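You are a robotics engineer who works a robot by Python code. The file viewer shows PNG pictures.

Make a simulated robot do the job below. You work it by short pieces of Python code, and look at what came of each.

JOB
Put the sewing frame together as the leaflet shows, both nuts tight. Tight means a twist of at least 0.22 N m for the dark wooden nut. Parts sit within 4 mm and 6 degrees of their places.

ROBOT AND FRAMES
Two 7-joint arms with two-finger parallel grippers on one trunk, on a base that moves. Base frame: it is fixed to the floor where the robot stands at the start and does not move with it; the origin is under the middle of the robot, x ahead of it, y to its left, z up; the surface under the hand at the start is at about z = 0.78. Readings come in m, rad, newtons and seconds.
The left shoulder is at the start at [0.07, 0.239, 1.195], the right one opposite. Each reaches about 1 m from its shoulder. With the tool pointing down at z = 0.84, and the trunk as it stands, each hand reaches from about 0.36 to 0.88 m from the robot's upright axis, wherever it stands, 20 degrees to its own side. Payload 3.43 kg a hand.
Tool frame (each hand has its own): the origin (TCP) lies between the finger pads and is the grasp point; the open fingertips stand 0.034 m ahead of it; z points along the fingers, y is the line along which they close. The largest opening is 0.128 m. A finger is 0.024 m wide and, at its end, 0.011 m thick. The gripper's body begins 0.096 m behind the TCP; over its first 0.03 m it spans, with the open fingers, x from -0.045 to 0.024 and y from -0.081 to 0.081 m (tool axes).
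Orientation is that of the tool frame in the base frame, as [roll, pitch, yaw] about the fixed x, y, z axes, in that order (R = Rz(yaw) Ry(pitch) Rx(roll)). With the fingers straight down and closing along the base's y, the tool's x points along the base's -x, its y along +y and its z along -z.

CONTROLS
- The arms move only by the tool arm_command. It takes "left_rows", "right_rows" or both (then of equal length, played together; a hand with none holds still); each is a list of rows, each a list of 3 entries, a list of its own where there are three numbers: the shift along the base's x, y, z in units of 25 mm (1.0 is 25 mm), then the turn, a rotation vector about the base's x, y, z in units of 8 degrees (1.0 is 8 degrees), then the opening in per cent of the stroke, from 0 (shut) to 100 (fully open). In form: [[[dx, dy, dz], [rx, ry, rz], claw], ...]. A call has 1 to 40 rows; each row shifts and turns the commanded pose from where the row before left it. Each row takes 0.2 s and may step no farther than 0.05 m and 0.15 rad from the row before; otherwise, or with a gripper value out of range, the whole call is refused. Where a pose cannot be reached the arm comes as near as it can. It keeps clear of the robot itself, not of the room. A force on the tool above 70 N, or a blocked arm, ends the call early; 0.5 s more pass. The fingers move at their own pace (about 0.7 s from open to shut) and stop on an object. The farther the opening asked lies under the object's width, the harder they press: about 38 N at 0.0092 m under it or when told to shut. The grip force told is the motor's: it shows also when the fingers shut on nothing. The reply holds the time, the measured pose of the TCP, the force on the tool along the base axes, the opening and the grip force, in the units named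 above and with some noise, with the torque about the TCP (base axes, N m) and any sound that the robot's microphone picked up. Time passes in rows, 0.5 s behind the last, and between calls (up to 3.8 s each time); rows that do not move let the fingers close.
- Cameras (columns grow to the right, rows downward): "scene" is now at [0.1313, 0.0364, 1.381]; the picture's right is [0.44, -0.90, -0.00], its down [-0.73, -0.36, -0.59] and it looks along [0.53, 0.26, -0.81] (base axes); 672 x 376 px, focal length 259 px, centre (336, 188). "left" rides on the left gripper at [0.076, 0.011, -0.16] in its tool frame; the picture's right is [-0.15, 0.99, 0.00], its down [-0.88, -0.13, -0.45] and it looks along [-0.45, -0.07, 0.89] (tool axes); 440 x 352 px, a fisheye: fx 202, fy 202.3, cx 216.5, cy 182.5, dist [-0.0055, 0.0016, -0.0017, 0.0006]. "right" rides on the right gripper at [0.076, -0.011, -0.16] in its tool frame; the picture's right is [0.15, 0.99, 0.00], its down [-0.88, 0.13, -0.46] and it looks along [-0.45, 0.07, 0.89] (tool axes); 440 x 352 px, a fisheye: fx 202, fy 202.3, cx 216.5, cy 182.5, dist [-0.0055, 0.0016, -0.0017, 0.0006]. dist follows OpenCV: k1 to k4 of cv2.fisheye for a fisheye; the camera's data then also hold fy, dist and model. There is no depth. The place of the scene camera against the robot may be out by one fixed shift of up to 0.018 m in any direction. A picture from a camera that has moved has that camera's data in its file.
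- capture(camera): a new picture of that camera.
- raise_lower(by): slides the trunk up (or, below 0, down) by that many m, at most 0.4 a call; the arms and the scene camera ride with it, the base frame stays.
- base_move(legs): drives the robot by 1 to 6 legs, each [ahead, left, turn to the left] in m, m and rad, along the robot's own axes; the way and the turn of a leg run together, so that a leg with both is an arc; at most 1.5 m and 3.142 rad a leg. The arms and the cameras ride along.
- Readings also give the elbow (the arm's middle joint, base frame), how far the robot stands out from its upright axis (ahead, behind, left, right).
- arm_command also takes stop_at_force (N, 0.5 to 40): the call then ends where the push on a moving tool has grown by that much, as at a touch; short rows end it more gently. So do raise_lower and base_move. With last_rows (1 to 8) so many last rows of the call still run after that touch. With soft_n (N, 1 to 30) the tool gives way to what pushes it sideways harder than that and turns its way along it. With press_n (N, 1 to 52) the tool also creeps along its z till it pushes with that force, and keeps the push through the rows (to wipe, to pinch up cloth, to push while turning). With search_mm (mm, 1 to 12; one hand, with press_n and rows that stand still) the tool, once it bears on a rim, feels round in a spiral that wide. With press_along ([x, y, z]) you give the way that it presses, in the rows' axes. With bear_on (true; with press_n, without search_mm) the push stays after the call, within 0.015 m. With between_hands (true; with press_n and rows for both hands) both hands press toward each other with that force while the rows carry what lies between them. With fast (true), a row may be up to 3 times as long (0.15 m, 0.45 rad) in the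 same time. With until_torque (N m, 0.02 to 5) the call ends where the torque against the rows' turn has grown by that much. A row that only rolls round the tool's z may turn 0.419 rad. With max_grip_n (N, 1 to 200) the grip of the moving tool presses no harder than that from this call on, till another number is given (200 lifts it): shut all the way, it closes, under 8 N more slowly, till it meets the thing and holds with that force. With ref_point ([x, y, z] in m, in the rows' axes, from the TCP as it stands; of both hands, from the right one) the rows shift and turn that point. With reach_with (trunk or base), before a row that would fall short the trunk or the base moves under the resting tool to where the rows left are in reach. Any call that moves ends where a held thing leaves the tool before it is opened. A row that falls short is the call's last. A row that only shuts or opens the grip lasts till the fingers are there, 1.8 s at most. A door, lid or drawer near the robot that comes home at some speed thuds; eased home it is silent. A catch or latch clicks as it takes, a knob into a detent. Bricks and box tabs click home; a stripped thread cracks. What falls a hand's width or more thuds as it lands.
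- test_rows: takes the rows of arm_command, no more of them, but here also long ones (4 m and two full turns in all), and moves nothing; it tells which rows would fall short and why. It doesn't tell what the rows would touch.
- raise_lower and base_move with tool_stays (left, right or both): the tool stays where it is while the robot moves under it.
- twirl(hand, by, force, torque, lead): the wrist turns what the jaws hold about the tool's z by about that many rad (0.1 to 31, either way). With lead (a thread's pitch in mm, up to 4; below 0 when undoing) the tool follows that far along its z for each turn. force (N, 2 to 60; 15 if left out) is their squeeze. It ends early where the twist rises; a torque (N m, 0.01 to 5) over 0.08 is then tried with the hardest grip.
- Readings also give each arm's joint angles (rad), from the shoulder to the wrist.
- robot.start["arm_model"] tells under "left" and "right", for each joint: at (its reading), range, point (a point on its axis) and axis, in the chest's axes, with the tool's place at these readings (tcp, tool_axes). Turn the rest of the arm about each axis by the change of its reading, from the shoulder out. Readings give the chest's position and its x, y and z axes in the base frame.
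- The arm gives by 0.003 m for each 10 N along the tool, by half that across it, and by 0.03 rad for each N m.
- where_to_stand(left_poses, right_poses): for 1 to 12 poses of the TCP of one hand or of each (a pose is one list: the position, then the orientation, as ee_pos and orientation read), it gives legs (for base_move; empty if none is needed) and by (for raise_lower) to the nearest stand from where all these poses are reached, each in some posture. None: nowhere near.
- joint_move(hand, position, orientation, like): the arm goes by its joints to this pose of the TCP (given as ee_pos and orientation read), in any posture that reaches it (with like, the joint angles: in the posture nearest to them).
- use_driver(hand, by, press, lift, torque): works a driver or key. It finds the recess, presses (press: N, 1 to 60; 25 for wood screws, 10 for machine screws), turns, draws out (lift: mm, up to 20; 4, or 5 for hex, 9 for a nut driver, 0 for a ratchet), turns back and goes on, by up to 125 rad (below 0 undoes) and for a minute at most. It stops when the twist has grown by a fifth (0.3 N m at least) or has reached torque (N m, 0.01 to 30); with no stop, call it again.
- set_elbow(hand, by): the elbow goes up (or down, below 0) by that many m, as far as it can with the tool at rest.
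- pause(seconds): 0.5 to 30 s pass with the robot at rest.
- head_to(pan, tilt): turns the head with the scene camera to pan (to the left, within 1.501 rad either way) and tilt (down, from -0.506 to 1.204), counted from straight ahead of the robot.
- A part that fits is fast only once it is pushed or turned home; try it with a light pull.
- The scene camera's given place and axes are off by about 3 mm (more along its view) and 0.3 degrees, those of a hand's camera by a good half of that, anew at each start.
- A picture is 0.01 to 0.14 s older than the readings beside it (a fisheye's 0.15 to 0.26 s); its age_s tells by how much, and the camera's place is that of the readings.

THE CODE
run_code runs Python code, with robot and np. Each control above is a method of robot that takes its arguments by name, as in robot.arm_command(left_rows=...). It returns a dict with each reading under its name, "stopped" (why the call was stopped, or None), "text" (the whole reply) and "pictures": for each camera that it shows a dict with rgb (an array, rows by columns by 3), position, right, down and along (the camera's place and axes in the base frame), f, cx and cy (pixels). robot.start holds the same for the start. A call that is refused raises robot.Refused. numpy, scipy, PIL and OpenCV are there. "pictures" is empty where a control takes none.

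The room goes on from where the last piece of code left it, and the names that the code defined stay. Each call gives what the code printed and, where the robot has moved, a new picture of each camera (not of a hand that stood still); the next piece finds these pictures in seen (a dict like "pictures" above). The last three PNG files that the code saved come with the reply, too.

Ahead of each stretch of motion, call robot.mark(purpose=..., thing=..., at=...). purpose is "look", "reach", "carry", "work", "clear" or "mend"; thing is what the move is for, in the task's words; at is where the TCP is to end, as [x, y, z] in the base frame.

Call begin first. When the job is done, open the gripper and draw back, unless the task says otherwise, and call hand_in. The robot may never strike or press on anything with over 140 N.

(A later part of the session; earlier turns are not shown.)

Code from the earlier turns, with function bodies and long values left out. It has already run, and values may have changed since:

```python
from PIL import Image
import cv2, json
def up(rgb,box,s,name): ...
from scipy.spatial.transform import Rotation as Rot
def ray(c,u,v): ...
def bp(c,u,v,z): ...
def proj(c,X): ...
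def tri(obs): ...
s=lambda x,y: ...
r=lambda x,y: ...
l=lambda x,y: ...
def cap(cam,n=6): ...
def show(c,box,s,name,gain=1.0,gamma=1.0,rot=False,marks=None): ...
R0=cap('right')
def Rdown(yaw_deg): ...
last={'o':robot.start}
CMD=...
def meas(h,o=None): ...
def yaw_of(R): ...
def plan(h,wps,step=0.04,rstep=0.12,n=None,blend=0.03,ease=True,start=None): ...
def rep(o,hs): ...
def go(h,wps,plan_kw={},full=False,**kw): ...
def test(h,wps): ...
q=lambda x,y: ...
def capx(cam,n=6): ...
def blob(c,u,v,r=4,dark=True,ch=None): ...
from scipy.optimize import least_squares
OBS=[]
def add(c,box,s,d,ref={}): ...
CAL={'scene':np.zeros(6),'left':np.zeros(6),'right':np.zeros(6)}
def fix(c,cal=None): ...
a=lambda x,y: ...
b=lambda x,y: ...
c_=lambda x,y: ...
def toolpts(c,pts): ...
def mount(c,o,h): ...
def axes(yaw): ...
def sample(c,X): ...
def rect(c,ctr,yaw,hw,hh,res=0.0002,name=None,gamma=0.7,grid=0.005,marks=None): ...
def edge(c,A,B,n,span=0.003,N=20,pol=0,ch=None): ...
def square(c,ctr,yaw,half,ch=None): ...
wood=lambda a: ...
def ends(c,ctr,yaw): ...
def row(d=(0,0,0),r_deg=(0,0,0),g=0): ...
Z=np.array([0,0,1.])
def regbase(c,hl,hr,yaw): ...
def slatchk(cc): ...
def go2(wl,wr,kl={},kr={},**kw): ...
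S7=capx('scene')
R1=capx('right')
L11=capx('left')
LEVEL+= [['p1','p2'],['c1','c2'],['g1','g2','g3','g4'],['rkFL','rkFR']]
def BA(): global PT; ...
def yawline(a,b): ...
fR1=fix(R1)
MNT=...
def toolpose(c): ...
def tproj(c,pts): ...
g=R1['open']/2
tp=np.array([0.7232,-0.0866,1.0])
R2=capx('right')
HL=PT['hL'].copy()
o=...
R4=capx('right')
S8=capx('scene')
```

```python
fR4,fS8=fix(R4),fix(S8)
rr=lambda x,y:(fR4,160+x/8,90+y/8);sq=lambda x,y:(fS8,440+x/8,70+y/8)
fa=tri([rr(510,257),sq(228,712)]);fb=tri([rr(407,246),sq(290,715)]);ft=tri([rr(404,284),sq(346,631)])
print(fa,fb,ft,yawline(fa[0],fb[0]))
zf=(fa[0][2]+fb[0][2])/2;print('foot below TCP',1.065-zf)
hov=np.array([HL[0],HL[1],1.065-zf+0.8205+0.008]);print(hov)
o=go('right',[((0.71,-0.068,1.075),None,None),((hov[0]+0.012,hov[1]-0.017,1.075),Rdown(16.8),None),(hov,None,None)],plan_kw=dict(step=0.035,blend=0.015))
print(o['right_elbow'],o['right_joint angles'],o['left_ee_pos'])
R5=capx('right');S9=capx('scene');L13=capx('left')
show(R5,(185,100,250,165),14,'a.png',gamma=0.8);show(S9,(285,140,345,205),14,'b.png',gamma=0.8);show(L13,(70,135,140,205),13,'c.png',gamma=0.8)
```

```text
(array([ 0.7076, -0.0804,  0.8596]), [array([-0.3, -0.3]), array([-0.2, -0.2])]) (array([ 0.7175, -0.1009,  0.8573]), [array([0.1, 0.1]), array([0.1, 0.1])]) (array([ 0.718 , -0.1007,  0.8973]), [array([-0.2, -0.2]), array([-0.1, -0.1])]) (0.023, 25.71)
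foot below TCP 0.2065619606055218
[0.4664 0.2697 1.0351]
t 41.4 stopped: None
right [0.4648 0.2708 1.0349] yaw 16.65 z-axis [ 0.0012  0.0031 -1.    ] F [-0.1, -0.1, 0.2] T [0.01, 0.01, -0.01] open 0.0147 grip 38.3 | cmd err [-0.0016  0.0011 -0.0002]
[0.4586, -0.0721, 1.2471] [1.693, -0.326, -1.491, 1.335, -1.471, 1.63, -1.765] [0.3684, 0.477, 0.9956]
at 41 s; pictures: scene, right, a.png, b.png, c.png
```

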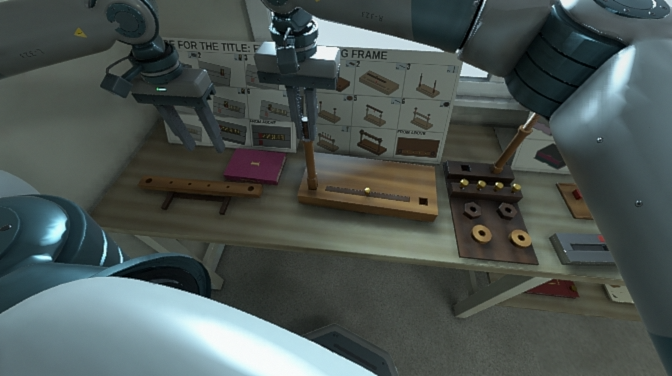

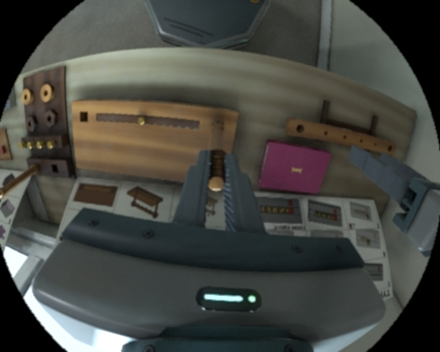

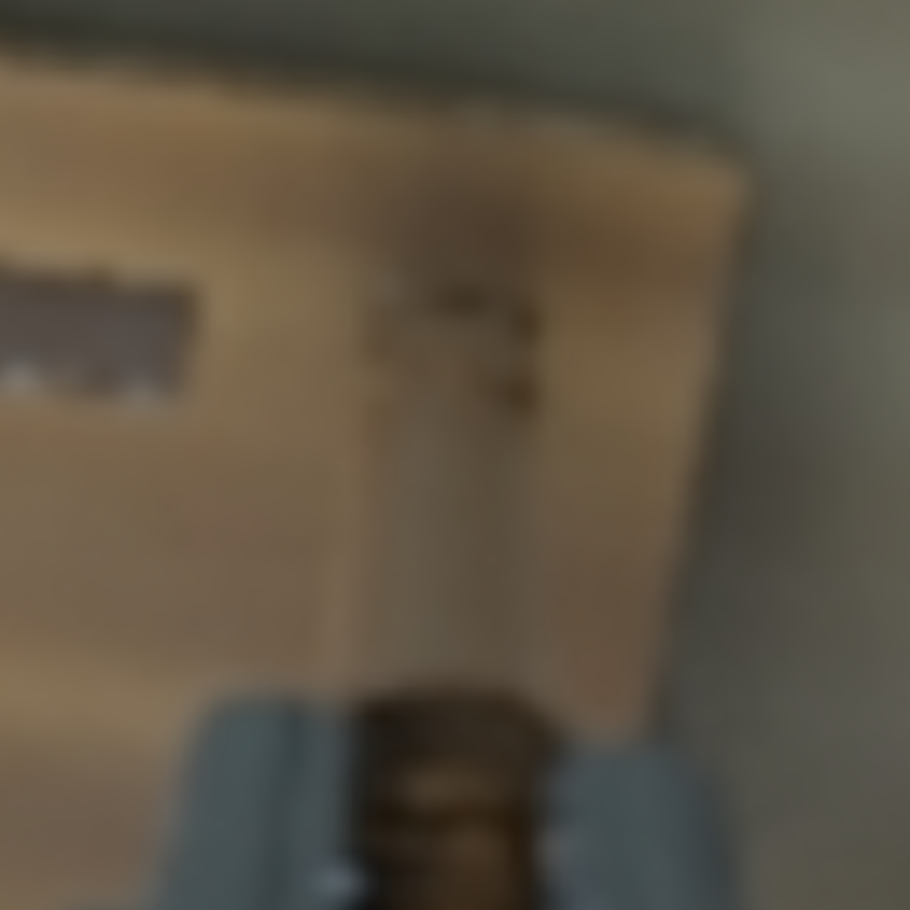

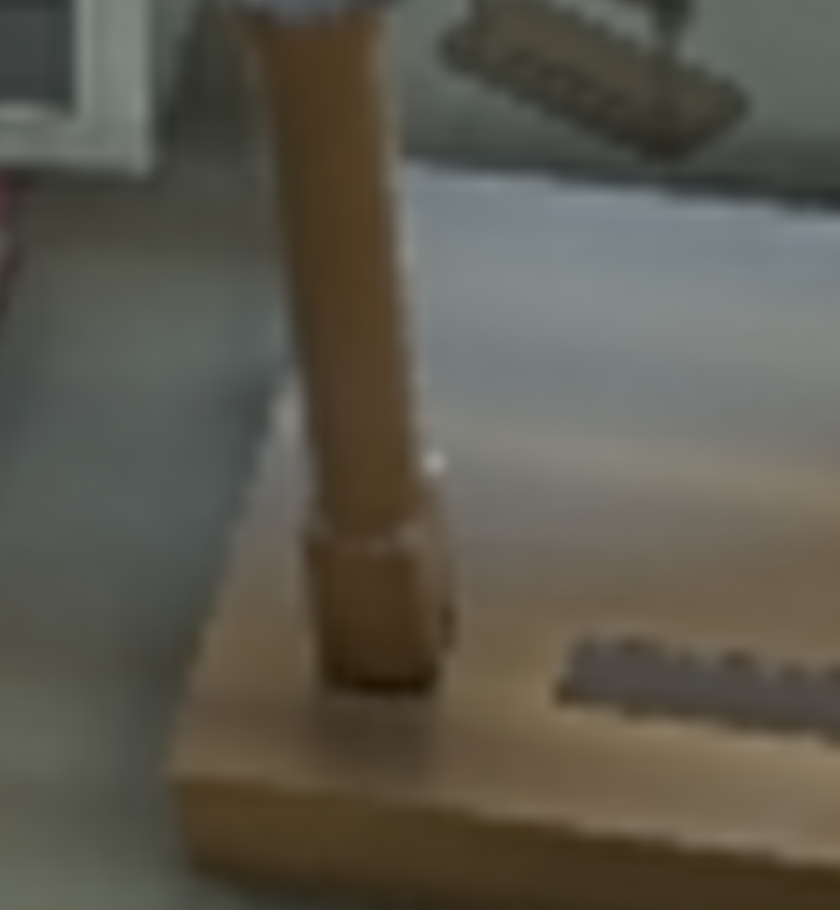

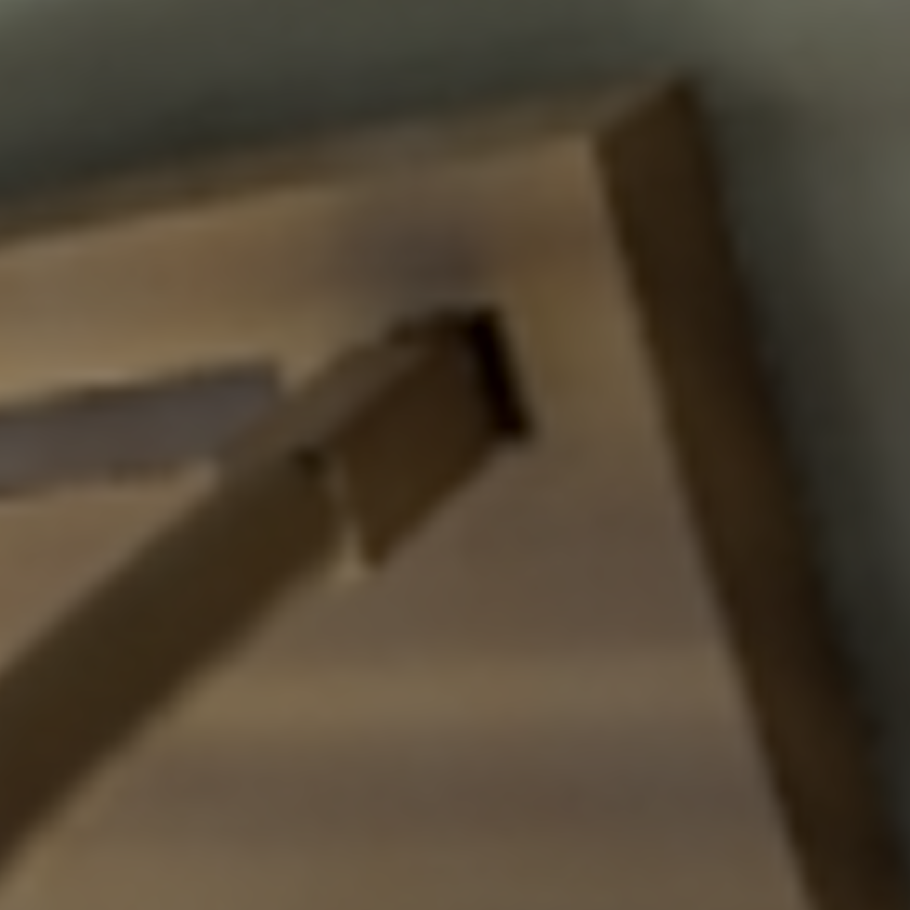

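```python
def raw(h,rows,**kw):
    o=robot.arm_command(**{h+'_rows':rows},**kw);last['o']=o
    if o['stopped'] or 'press_n' in kw or 'ref_point' in kw or 'soft_n' in kw:
        CMD[h][0],CMD[h][1]=meas(h,o)
    else:
        for d,r_,g in rows:
            CMD[h][0]=CMD[h][0]+np.array(d)*0.025;CMD[h][1]=Rot.from_rotvec(np.radians(8)*np.array(r_))*CMD[h][1]
    CMD[h][2]=rows[-1][2];rep(o,[h]);extra(o);return o
def extra(o):
    skip=('time_s','left_','right_','trunk','robot x','stands','chest','head pan','left joints','right joints')
    for l_ in o['text'].split('\n'):
        if not l_.startswith(skip) and l_!=o['stopped']: print('  >>',l_)
robot.mark(purpose='carry',thing='first post into the left hole',at=[HL[0],HL[1],0.995])
o=raw('right',[row(-Z*0.002)]*5+[row(-Z*0.004)]*9,stop_at_force=6)
R6=capx('right');S10=capx('scene');L14=capx('left')
show(R6,(185,100,250,165),12,'a.png',gamma=0.8);show(S10,(285,140,345,205),12,'b.png',gamma=0.8);show(L14,(70,135,140,205),12,'c.png',gamma=0.8)
```

```text
t 43.0 stopped: stopped in row 6 (right hand): the force on the tool changed by as much as was asked; the commanded pose now lies on the row's line, as far along as the tool got
right [0.4666 0.2706 1.0313] yaw 16.71 z-axis [-0.0019  0.0063 -1.    ] F [0.2, 1.1, 0.7] T [0.1, 0.07, -0.04] open 0.0147 grip 38.0 | cmd err [0. 0. 0.]
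at 43 s; pictures: scene, right, a.png, b.png, c.png
```

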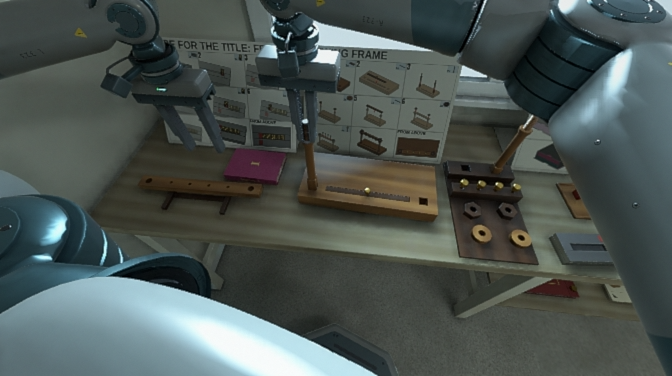

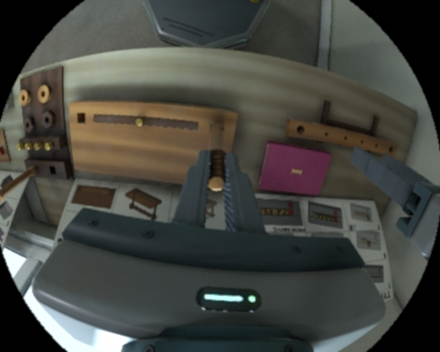

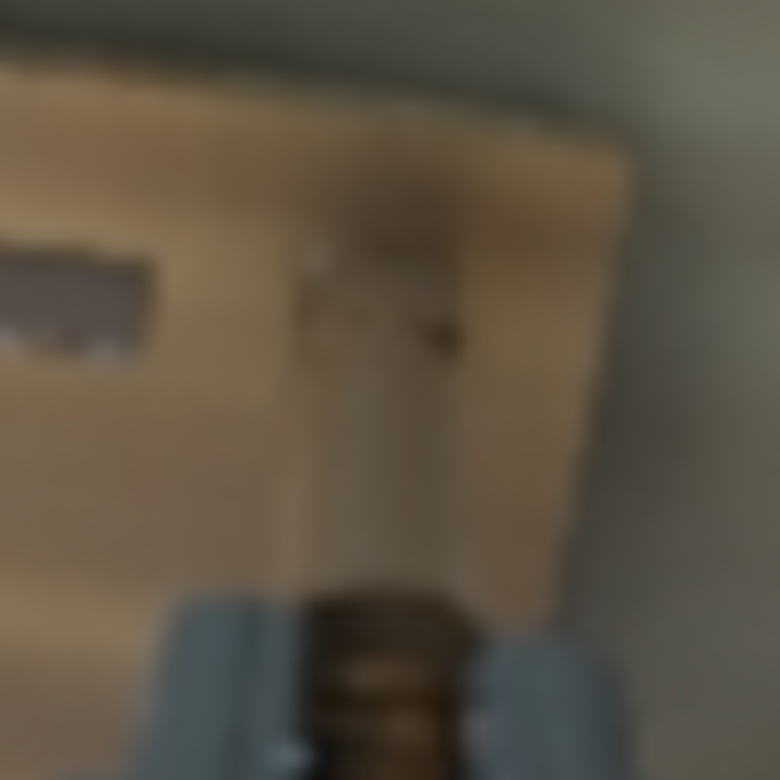

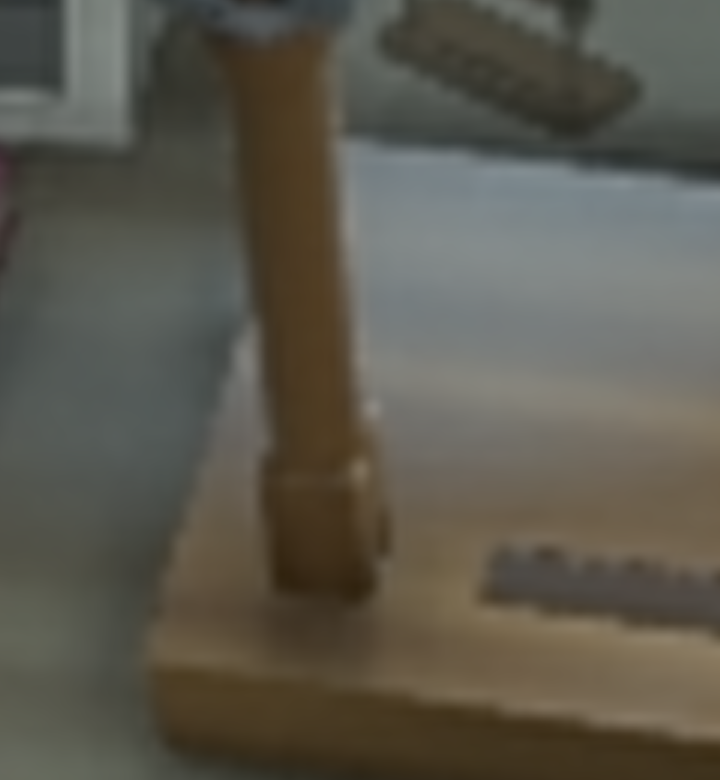

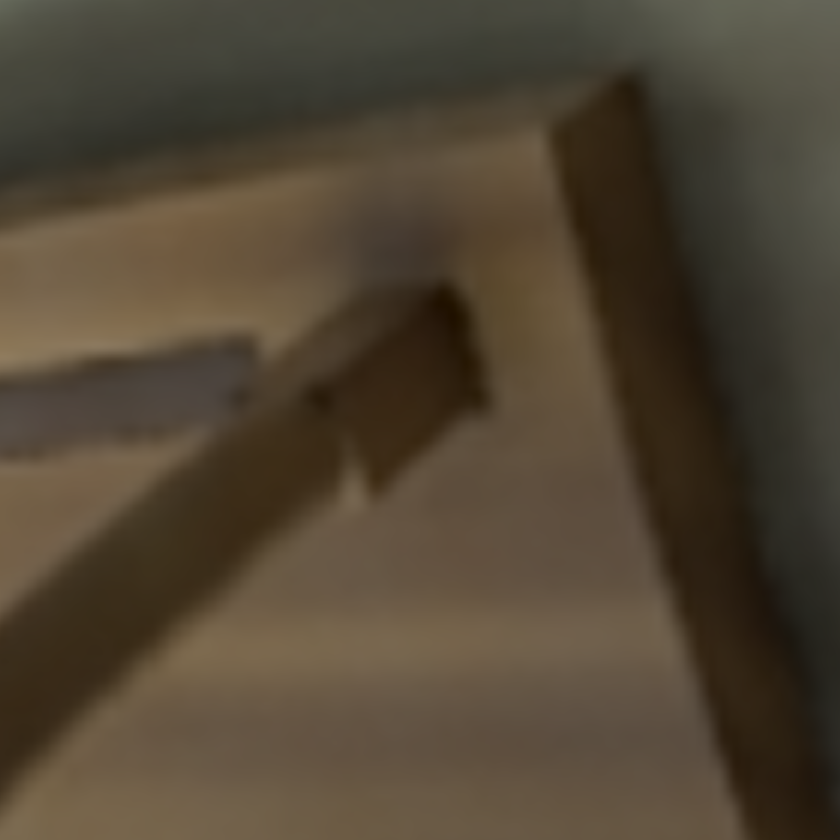

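```python
def same(c,ref):
    d=dict(fix(ref));d['rgb']=c['rgb'];return d
def align(c,ref,box):
    x0,y0,x1,y1=box
    a=np.asarray(ref['rgb'],np.float32).mean(2);b=np.asarray(c['rgb'],np.float32).mean(2)
    m=np.zeros(a.shape,np.uint8);m[y0:y1,x0:x1]=1
    W=np.eye(2,3,dtype=np.float32)
    cc,W=cv2.findTransformECC(a[y0:y1,x0:x1],b[y0:y1,x0:x1],W,cv2.MOTION_TRANSLATION,(3,100,1e-6),None,1)
    d=dict(fix(ref));d['rgb']=cv2.warpAffine(np.asarray(c['rgb'],np.float32),W,a.shape[::-1],flags=cv2.INTER_CUBIC|cv2.WARP_INVERSE_MAP);print('shift',W[:,2],cc)
    return d
def boxdraw(im,half,hw,res):
    k=hw/res;h=half/res
    cv2.rectangle(im,(int(round(k-h)),int(round(k-h))),(int(round(k+h)),int(round(k+h))),(0,255,0),1);return im
hL11=square(fix(L11),HL,16.8,0.011)[0];hS7=square(fix(S7),HL,16.8,0.011)[0];print(hL11,hS7)
r1=[boxdraw(rect(c,hL11,16.8,0.022,0.022,0.0001,grid=0,gamma=0.55),0.011,0.022,0.0001) for c in (fix(L11),align(L13,L11,(110,130,190,215)),align(L14,L11,(110,130,190,215)))]
r2=[boxdraw(rect(c,hS7,16.8,0.022,0.022,0.0001,grid=0,gamma=0.55),0.011,0.022,0.0001) for c in (fix(S7),align(S9,S7,(322,178,440,222)),align(S10,S7,(322,178,440,222)))]
Image.fromarray(np.vstack([np.hstack(r1),np.hstack(r2)])).save('a.png')
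```

```text
[0.4679 0.2698 0.8205] [0.4667 0.2698 0.8205]
shift [ 0.5053 -0.1894] 0.9705121621518348
shift [0.4038 0.0128] 0.9736377931841455
shift [0.4508 0.1528] 0.9722232685667715
shift [0.507  0.0952] 0.977352282804514
at 43 s; pictures: a.png
```

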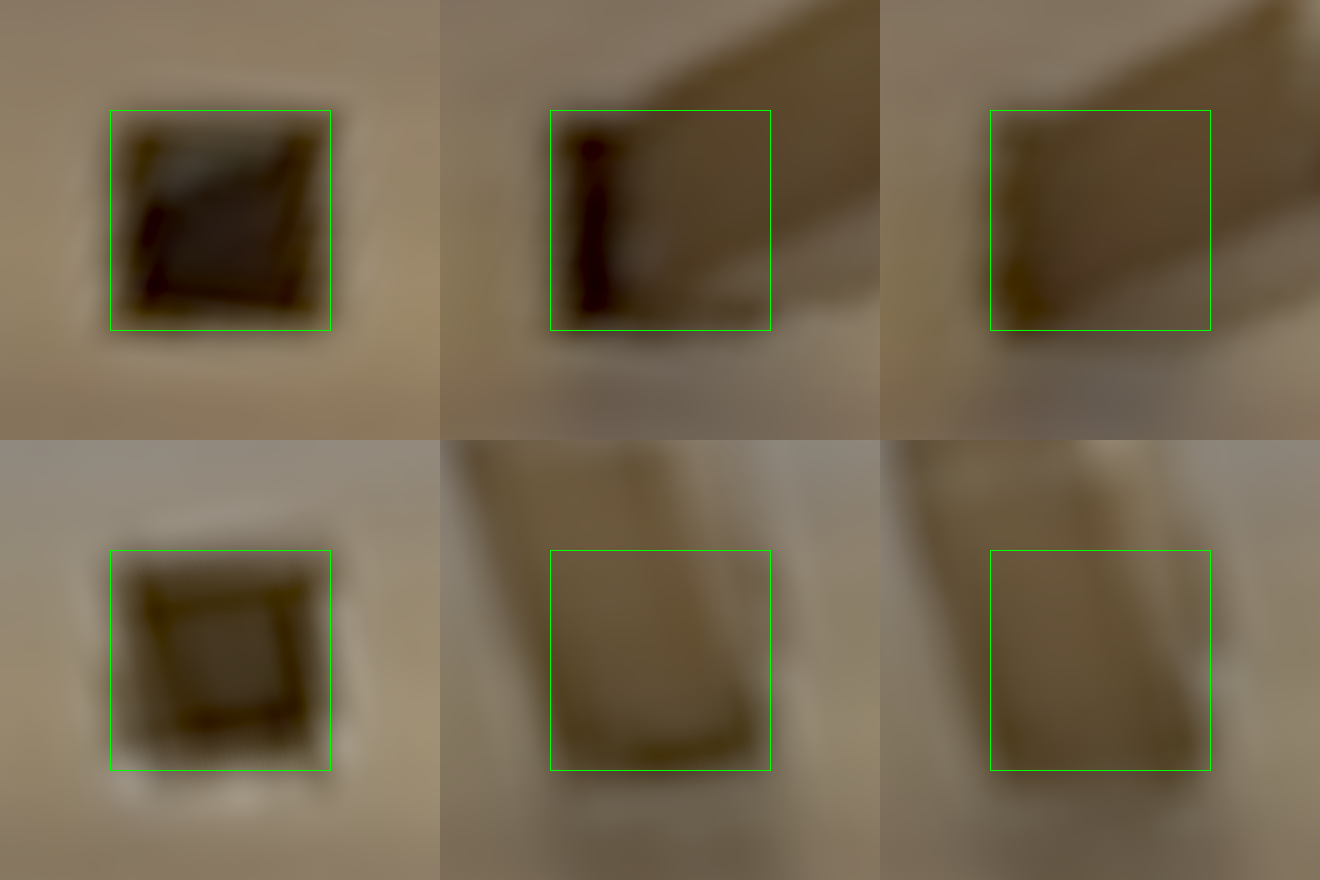

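```python
u,v=axes(16.8)
o=raw('right',[row(Z*0.0015+u*0.001),row(u*0.0011),row()]+[row(-Z*0.002)]*4+[row(-Z*0.004)]*9,stop_at_force=6)
R6=capx('right');S10=capx('scene');L14=capx('left')
def holeview(Lc_,Sc_):
    r1=[boxdraw(rect(c,hL11,16.8,0.022,0.022,0.0001,grid=0,gamma=0.55),0.011,0.022,0.0001) for c in (align(Lc_,L11,(110,130,190,215)),)]
    r2=[boxdraw(rect(c,hS7,16.8,0.022,0.022,0.0001,grid=0,gamma=0.55),0.011,0.022,0.0001) for c in (align(Sc_,S7,(322,178,440,222)),)]
    Image.fromarray(np.hstack(r1+r2)).save('a.png')
holeview(L14,S10);show(R6,(185,100,250,165),10,'b.png',gamma=0.8);show(L14,(40,135,140,235),8,'c.png',gamma=0.8)
```

```text
t 45.0 stopped: stopped in row 7 (right hand): the force on the tool changed by as much as was asked; the commanded pose now lies on the row's line, as far along as the tool got
right [0.4682 0.2711 1.0307] yaw 16.65 z-axis [ 0.0016 -0.0054 -1.    ] F [0.2, -0.1, -0.1] T [-0.08, -0.03, 0.0] open 0.0147 grip 37.9 | cmd err [0. 0. 0.]
shift [ 0.3802 -0.074 ] 0.9768884967387059
shift [0.4783 0.1   ] 0.9727328924759814
at 45 s; pictures: scene, a.png, b.png, c.png
```

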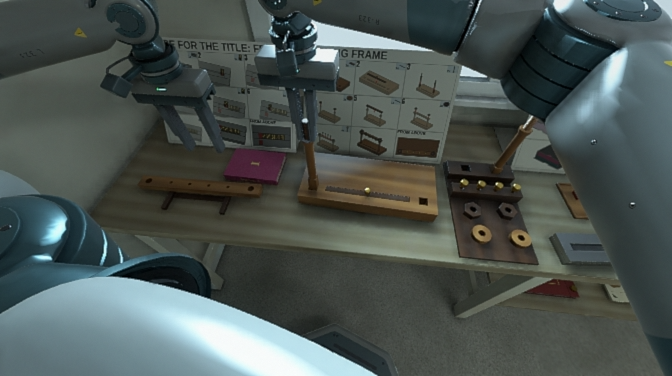

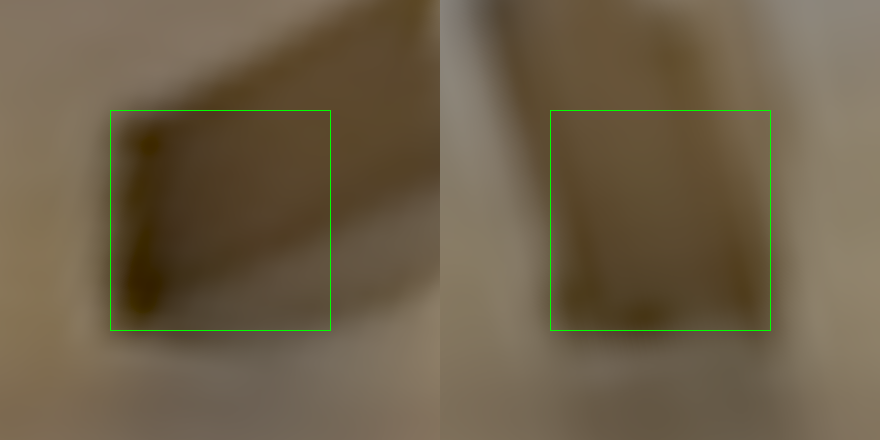

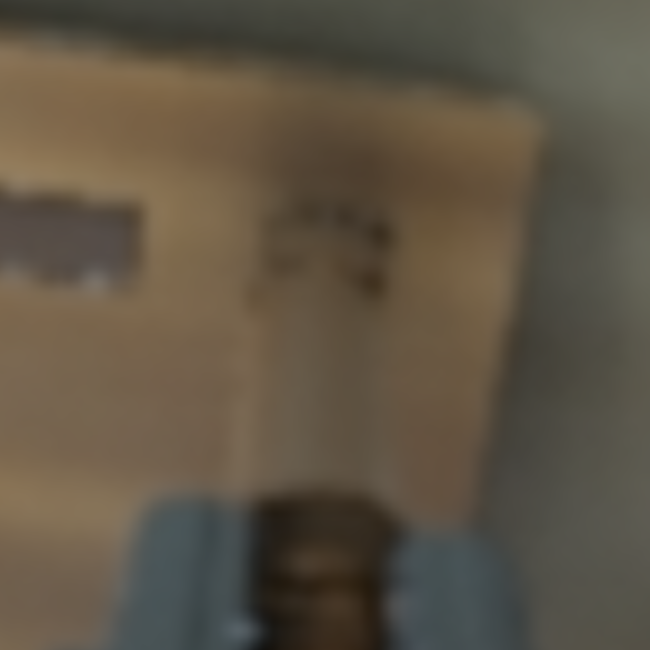

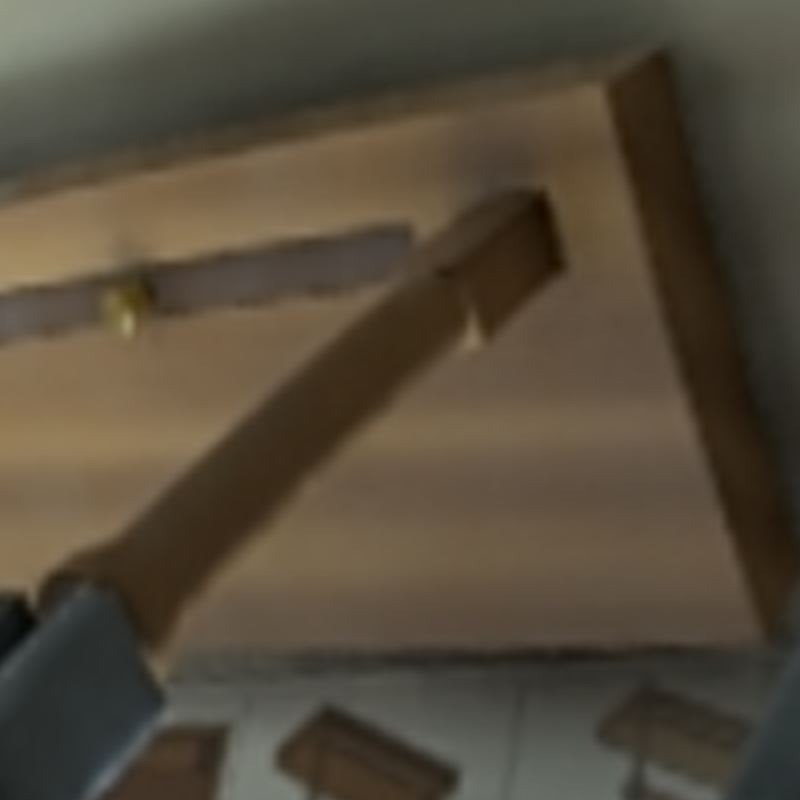

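```python
o=raw('right',[row(v*0.0005)]*5+[row()]*3,press_n=2)
R6=capx('right');S10=capx('scene');L14=capx('left')
holeview(L14,S10);show(R6,(185,100,250,165),10,'b.png',gamma=0.8);show(L14,(40,135,140,235),8,'c.png',gamma=0.8)
```

```text
t 46.8 stopped: None
right [0.4661 0.2742 1.0284] yaw 16.65 z-axis [-0.0003 -0.0059 -1.    ] F [0.7, -1.0, 0.0] T [-0.11, 0.02, 0.01] open 0.0147 grip 38.3 | cmd err [0. 0. 0.]
shift [ 0.5007 -0.0786] 0.968740982389299
shift [0.4799 0.0938] 0.9728631536245339
at 47 s; pictures: scene, a.png, b.png, c.png
```

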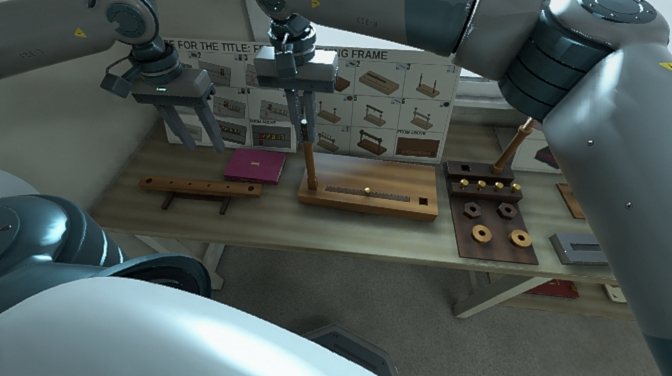

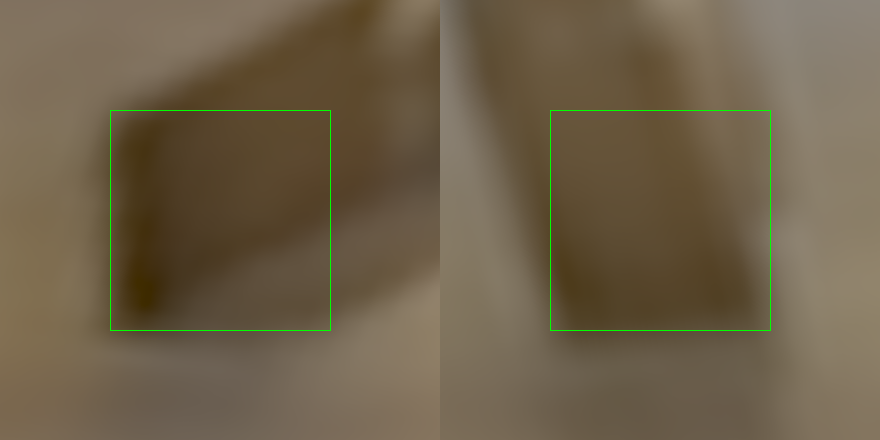

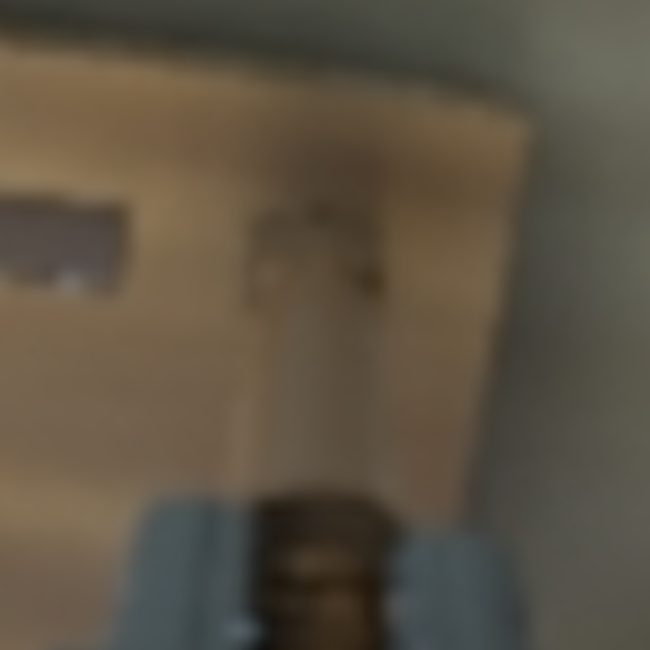

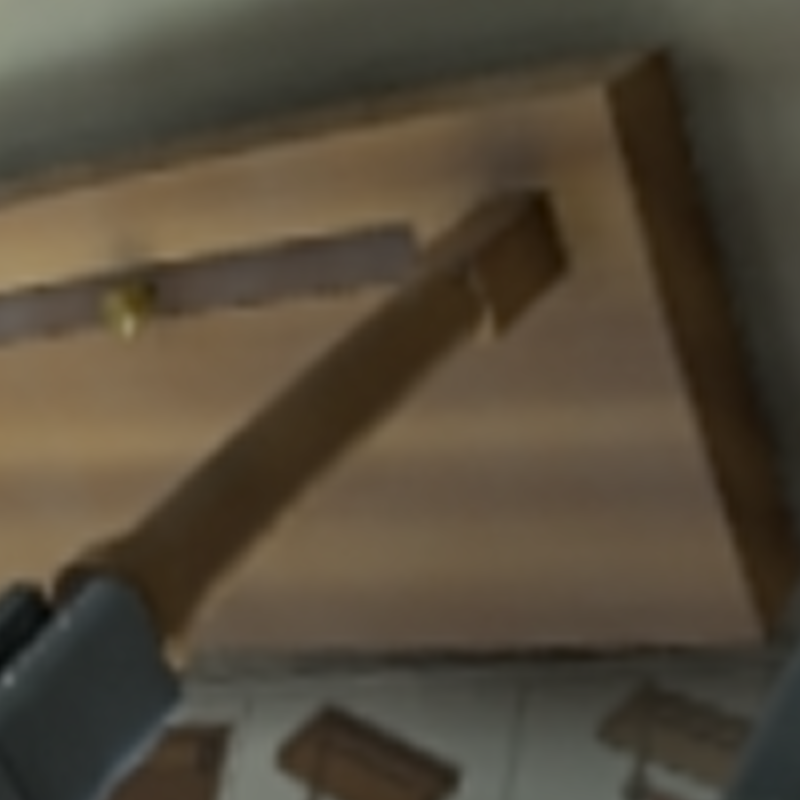

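```python
o=raw('right',[row(-Z*0.003-v*0.0002)]*3+[row(-Z*0.004)]*8,stop_at_force=10)
R6=capx('right');S10=capx('scene');L14=capx('left')
show(S10,(285,110,345,205),9,'b.png',gamma=0.8);show(L14,(40,135,140,235),8,'c.png',gamma=0.8)
```

```text
t 49.3 stopped: stopped in row 10 (right hand): the force on the tool changed by as much as was asked; the commanded pose now lies on the row's line, as far along as the tool got
right [0.469  0.2739 1.0031] yaw 16.76 z-axis [-0.0062 -0.0035 -1.    ] F [-1.1, -1.3, 2.2] T [-0.13, 0.07, 0.01] open 0.0147 grip 37.7 | cmd err [0. 0. 0.]
at 49 s; pictures: scene, right, b.png, c.png
```

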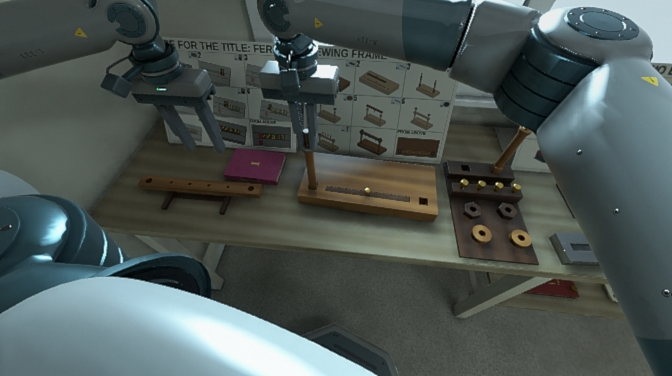

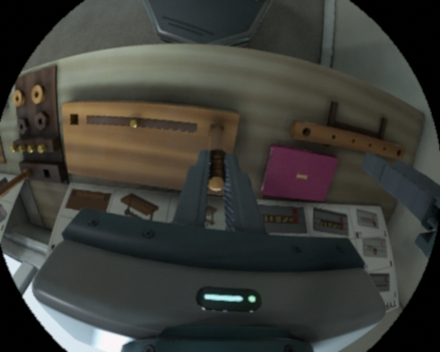

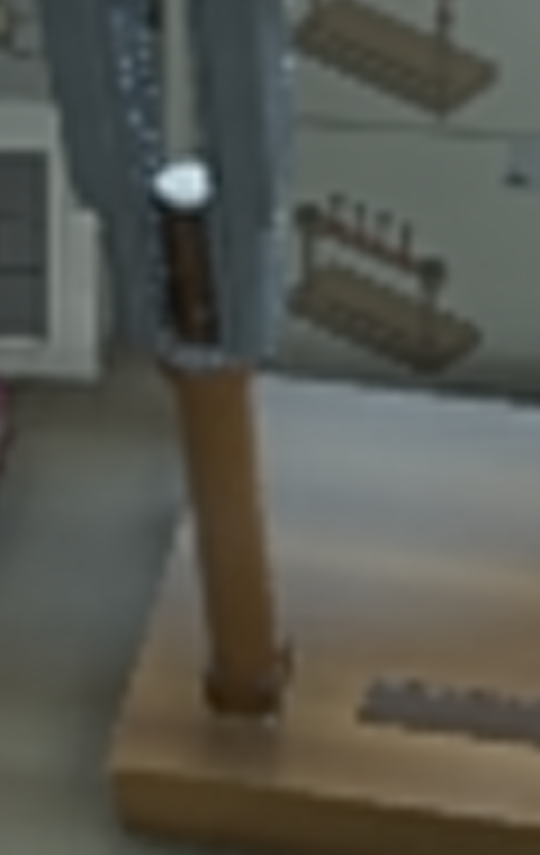

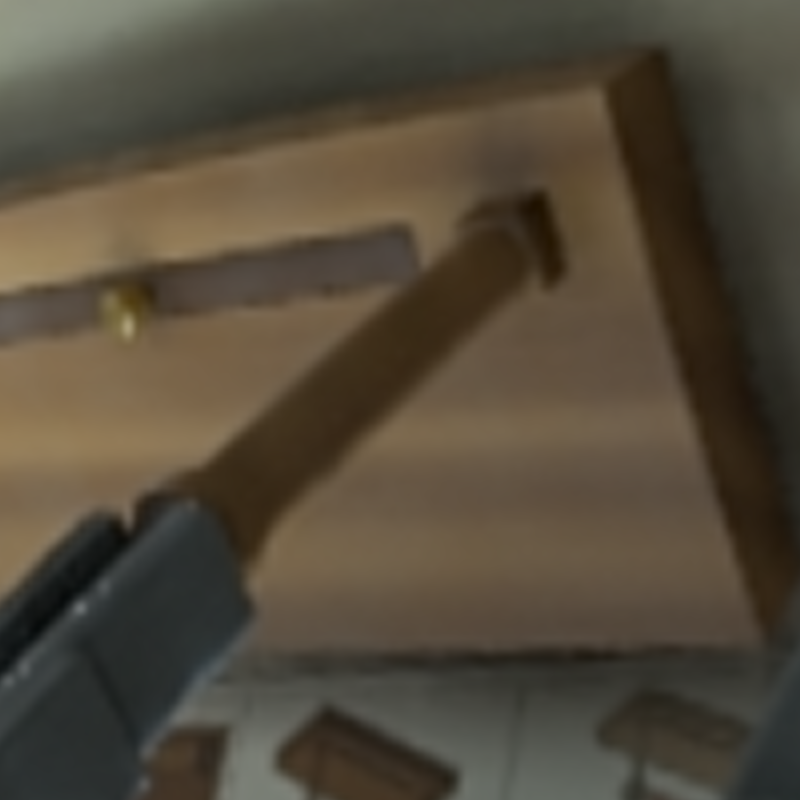

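```python
robot.mark(purpose='work',thing='first post, pressed home',at=[0.468,0.272,0.994])
o=raw('right',[row([-0.0005,-0.001,0])]*2+[row()]*6,press_n=30)
R6=capx('right');S10=capx('scene');L14=capx('left')
show(S10,(285,110,345,205),9,'b.png',gamma=0.8);show(L14,(40,135,140,235),8,'c.png',gamma=0.8)
```

```text
t 51.1 stopped: None
right [0.4668 0.2719 1.0016] yaw 16.77 z-axis [ 0.005   0.0042 -1.    ] F [-0.7, -0.7, 28.7] T [-0.13, 0.05, -0.01] open 0.0147 grip 37.9 | cmd err [0. 0. 0.]
at 51 s; pictures: scene, b.png, c.png
```

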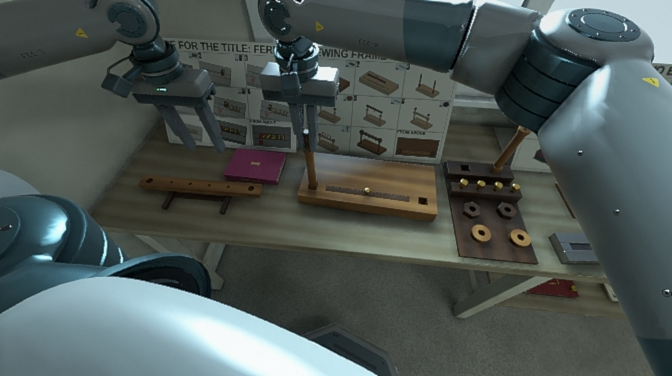

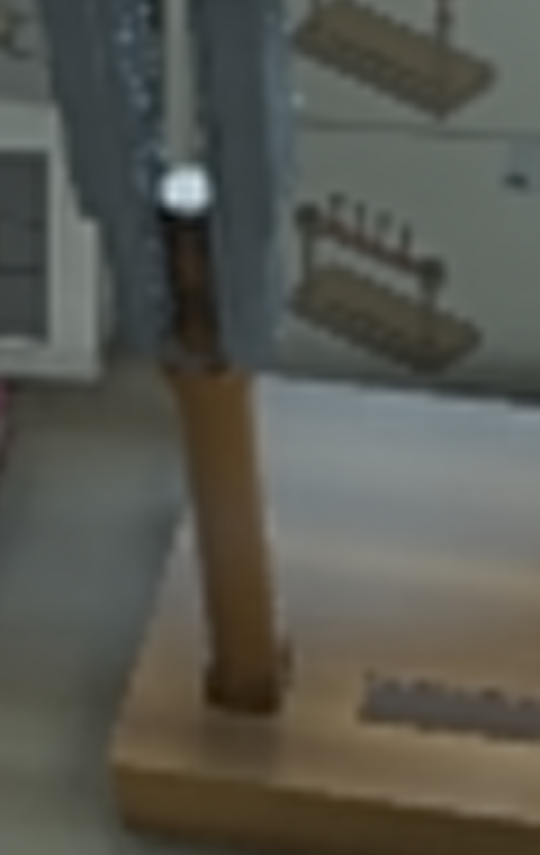

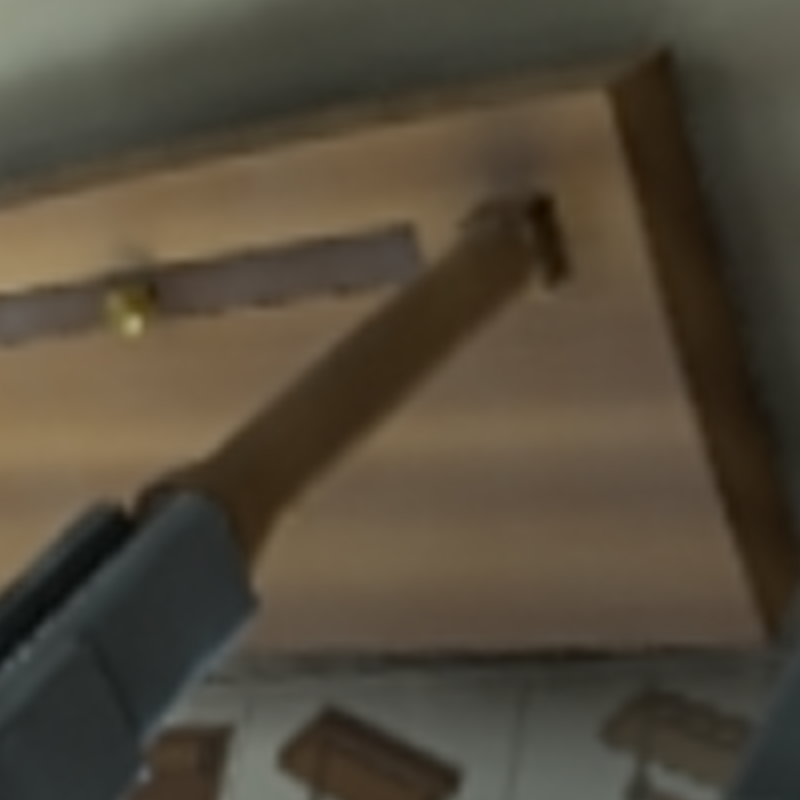

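```python
robot.mark(purpose='work',thing='first post, tried with a light pull',at=[0.467,0.272,1.003])
o=raw('right',[row(Z*0.001)]*3+[row()]*2)
print(o['text'])
```

```text
t 52.2 stopped: None
right [0.4667 0.2713 1.0019] yaw 16.77 z-axis [ 0.0051  0.0074 -1.    ] F [0.0, 1.0, 21.1] T [0.07, 0.01, -0.01] open 0.0147 grip 38.5 | cmd err [-0.0001 -0.0006 -0.0027]
time_s: 52.2
left_ee_pos: [0.3666, 0.4773, 0.997]
left_orientation: [-3.14, -0.003, -2.786]
left_force: [-0.6, 0.2, -0.7]
left_mean force: [-0.03, 0.02, 0.23]
left_torque: [-0.01, 0.02, 0.04]
left_opening: 0.0575
left_grasp_force: 0.2
left_joint angles: [1.405, 1.599, -1.283, 2.304, -1.485, 1.656, -2.075]
left_elbow: [0.0903, 0.6692, 1.2025]
right_ee_pos: [0.4667, 0.2713, 1.0019]
right_orientation: [3.136, 0.007, -2.849]
right_force: [0.0, 1.0, 21.1]
right_mean force: [-0.43, 0.23, 20.92]
right_torque: [0.07, 0.01, -0.01]
right_opening: 0.0147
right_grasp_force: 38.5
right_joint angles: [1.646, -0.326, -1.536, 1.34, -1.51, 1.588, -1.765]
right_elbow: [0.4645, -0.068, 1.2269]
right joints allow a turn about the tool's z of: [4.887, -1.222]
trunk travel left (down, up): [-0.677, 0.263]
robot x, y, heading: [-0.0004, 0.0011, 0.001]
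stands out: [0.542, 0.299, 0.745, 0.313]
chest position: [0.0029, 0.0027, 1.1985]
chest axes: [[1.0, 0.0, -0.0016], [0.0, 1.0, -0.0023], [0.0016, 0.0023, 1.0]]
head pan, tilt: [0.459, 0.937]
at 52 s; pictures: scene
```

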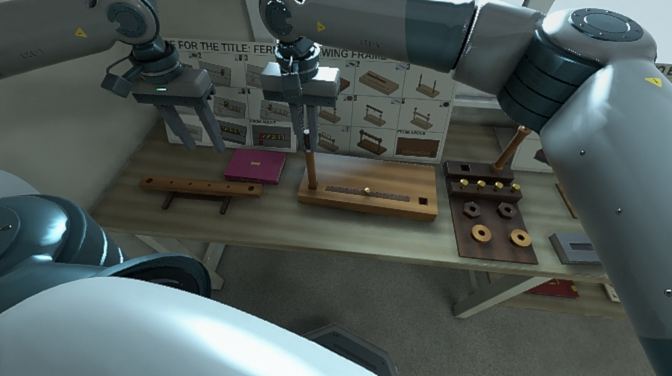

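```python
o=raw('right',[row(Z*0.0025)]*4+[row()]*3)
print(o.get('right_mean force'))
```

```text
t 53.7 stopped: None
right [0.4679 0.2714 1.0012] yaw 16.65 z-axis [ 0.0041  0.0071 -1.    ] F [0.8, 0.0, -0.7] T [0.11, -0.04, 0.0] open 0.0147 grip 38.6 | cmd err [ 0.0011 -0.0005 -0.0134]
[-0.03, 0.67, -0.77]
at 54 s; pictures: scene
```

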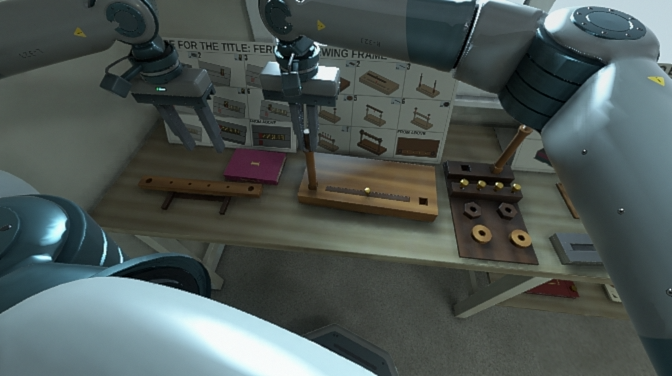

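```python
o=raw('right',[row(Z*0.002)]+[row()]*3)
print(o.get('right_mean force'))
L15=capx('left');show(L15,(40,135,140,235),8,'c.png',gamma=0.8)
```

```text
t 54.6 stopped: None
right [0.4669 0.2724 1.0054] yaw 16.76 z-axis [ 0.0037  0.0017 -1.    ] F [1.1, 1.3, -1.2] T [0.34, -0.15, 0.02] open 0.0147 grip 37.8 | cmd err [ 0.0001  0.0005 -0.0112]
[0.71, 1.45, -1.51]
at 55 s; pictures: scene, c.png
```

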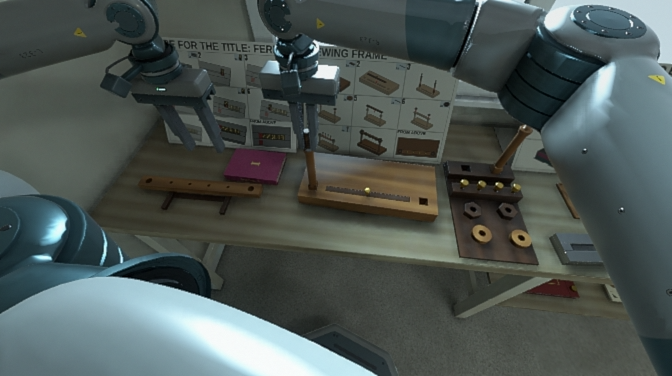

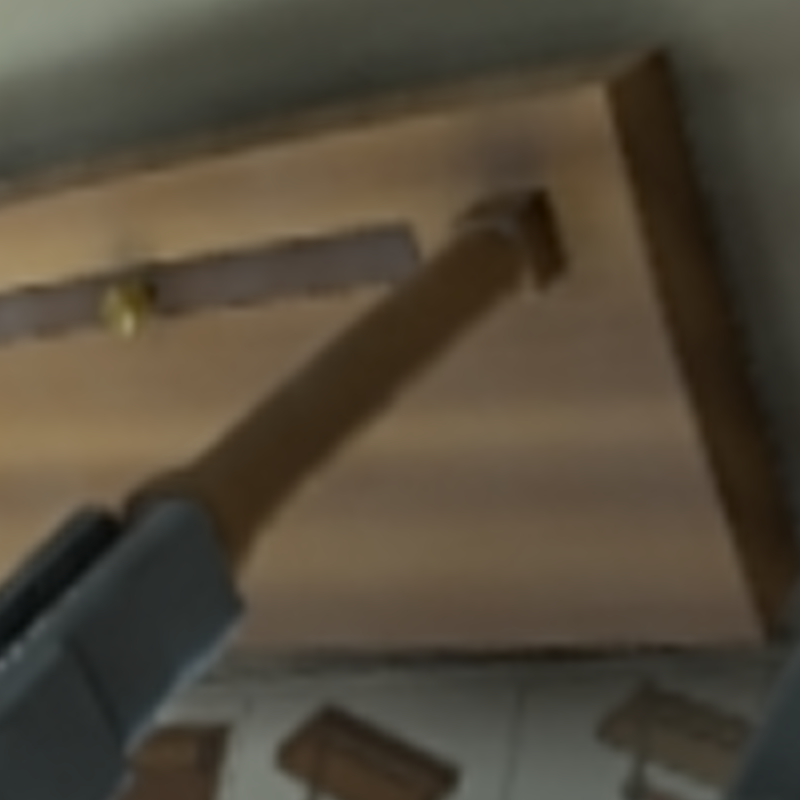

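```python
robot.mark(purpose='work',thing='first post, pressed home',at=[0.467,0.272,1.001])
o=raw('right',[row([0.0003,0.0007,-0.002])]*2+[row()]*7,press_n=48);print(o.get('right_mean force'))
L16=capx('left');F=o['right_force'][2]
o=raw('right',[row(Z*(F/2600+0.002)/4)]*4+[row()]*3);print(o.get('right_mean force'))
L17=capx('left')
def zoom(c,box,s,gamma=0.7):
    show(c,box,s,'/tmp/z.png',gamma=gamma);return np.array(Image.open('/tmp/z.png'))
Image.fromarray(np.hstack([zoom(c,(85,148,120,180),10) for c in (L14,L15,L16,L17)])).save('a.png')
```

```text
t 56.6 stopped: None
right [0.4665 0.2724 0.9998] yaw 16.65 z-axis [ 0.0033 -0.0007 -1.    ] F [-0.4, -3.1, 46.1] T [-0.05, 0.0, 0.04] open 0.0145 grip 37.8 | cmd err [0. 0. 0.]
[-0.66, -1.86, 41.54]
t 58.1 stopped: None
right [0.4683 0.2723 0.9987] yaw 16.76 z-axis [-0.0018 -0.0043 -1.    ] F [-0.2, 0.9, 1.4] T [0.16, 0.0, -0.02] open 0.0145 grip 38.3 | cmd err [ 0.0018 -0.0001 -0.0208]
[0.16, 0.58, 2.34]
at 58 s; pictures: scene, right, z.png, a.png
```

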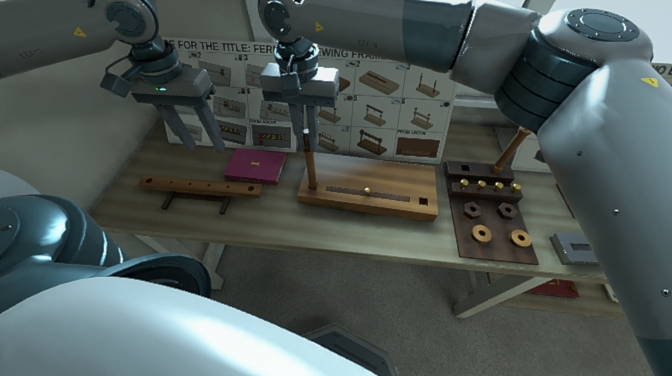

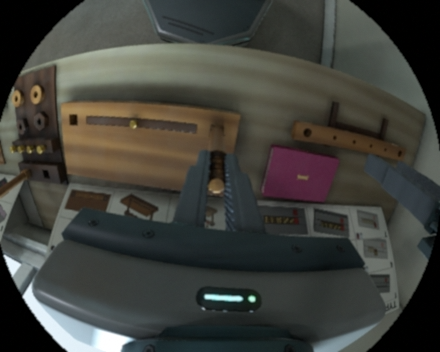

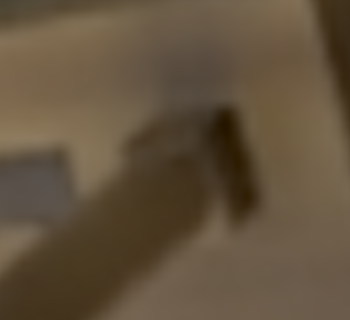

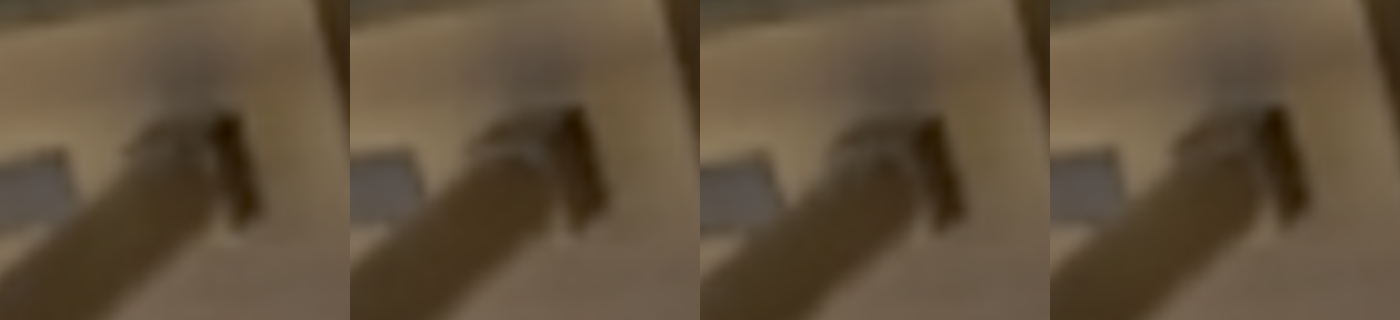

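```python
CMD['right'][0][2]=0.998
o=raw('right',[row(Z*0.0016)]*2+[row()]*3);print(o.get('right_mean force'))
L18=capx('left')
def zoom(c,box,s,gamma=0.7):
    a=np.asarray(c['rgb'],np.float32);x0,y0,x1,y1=box
    im=cv2.warpAffine(a,np.array([[1/s,0,x0],[0,1/s,y0]],np.float32),(int((x1-x0)*s),int((y1-y0)*s)),flags=cv2.INTER_CUBIC|cv2.WARP_INVERSE_MAP)
    return (255*np.clip(im/255,0,1)**gamma).astype(np.uint8)
Image.fromarray(np.hstack([zoom(c,(85,148,120,180),12) for c in (L15,L17,L18)])).save('a.png')
```

```text
t 59.2 stopped: None
right [0.4688 0.2726 1.0012] yaw 16.76 z-axis [-0.0043 -0.003  -1.    ] F [-0.5, 0.7, -0.5] T [0.19, 0.06, 0.03] open 0.0144 grip 37.9 | cmd err [0.0023 0.0002 0.    ]
[-0.38, 0.92, -0.89]
at 59 s; pictures: scene, a.png
```

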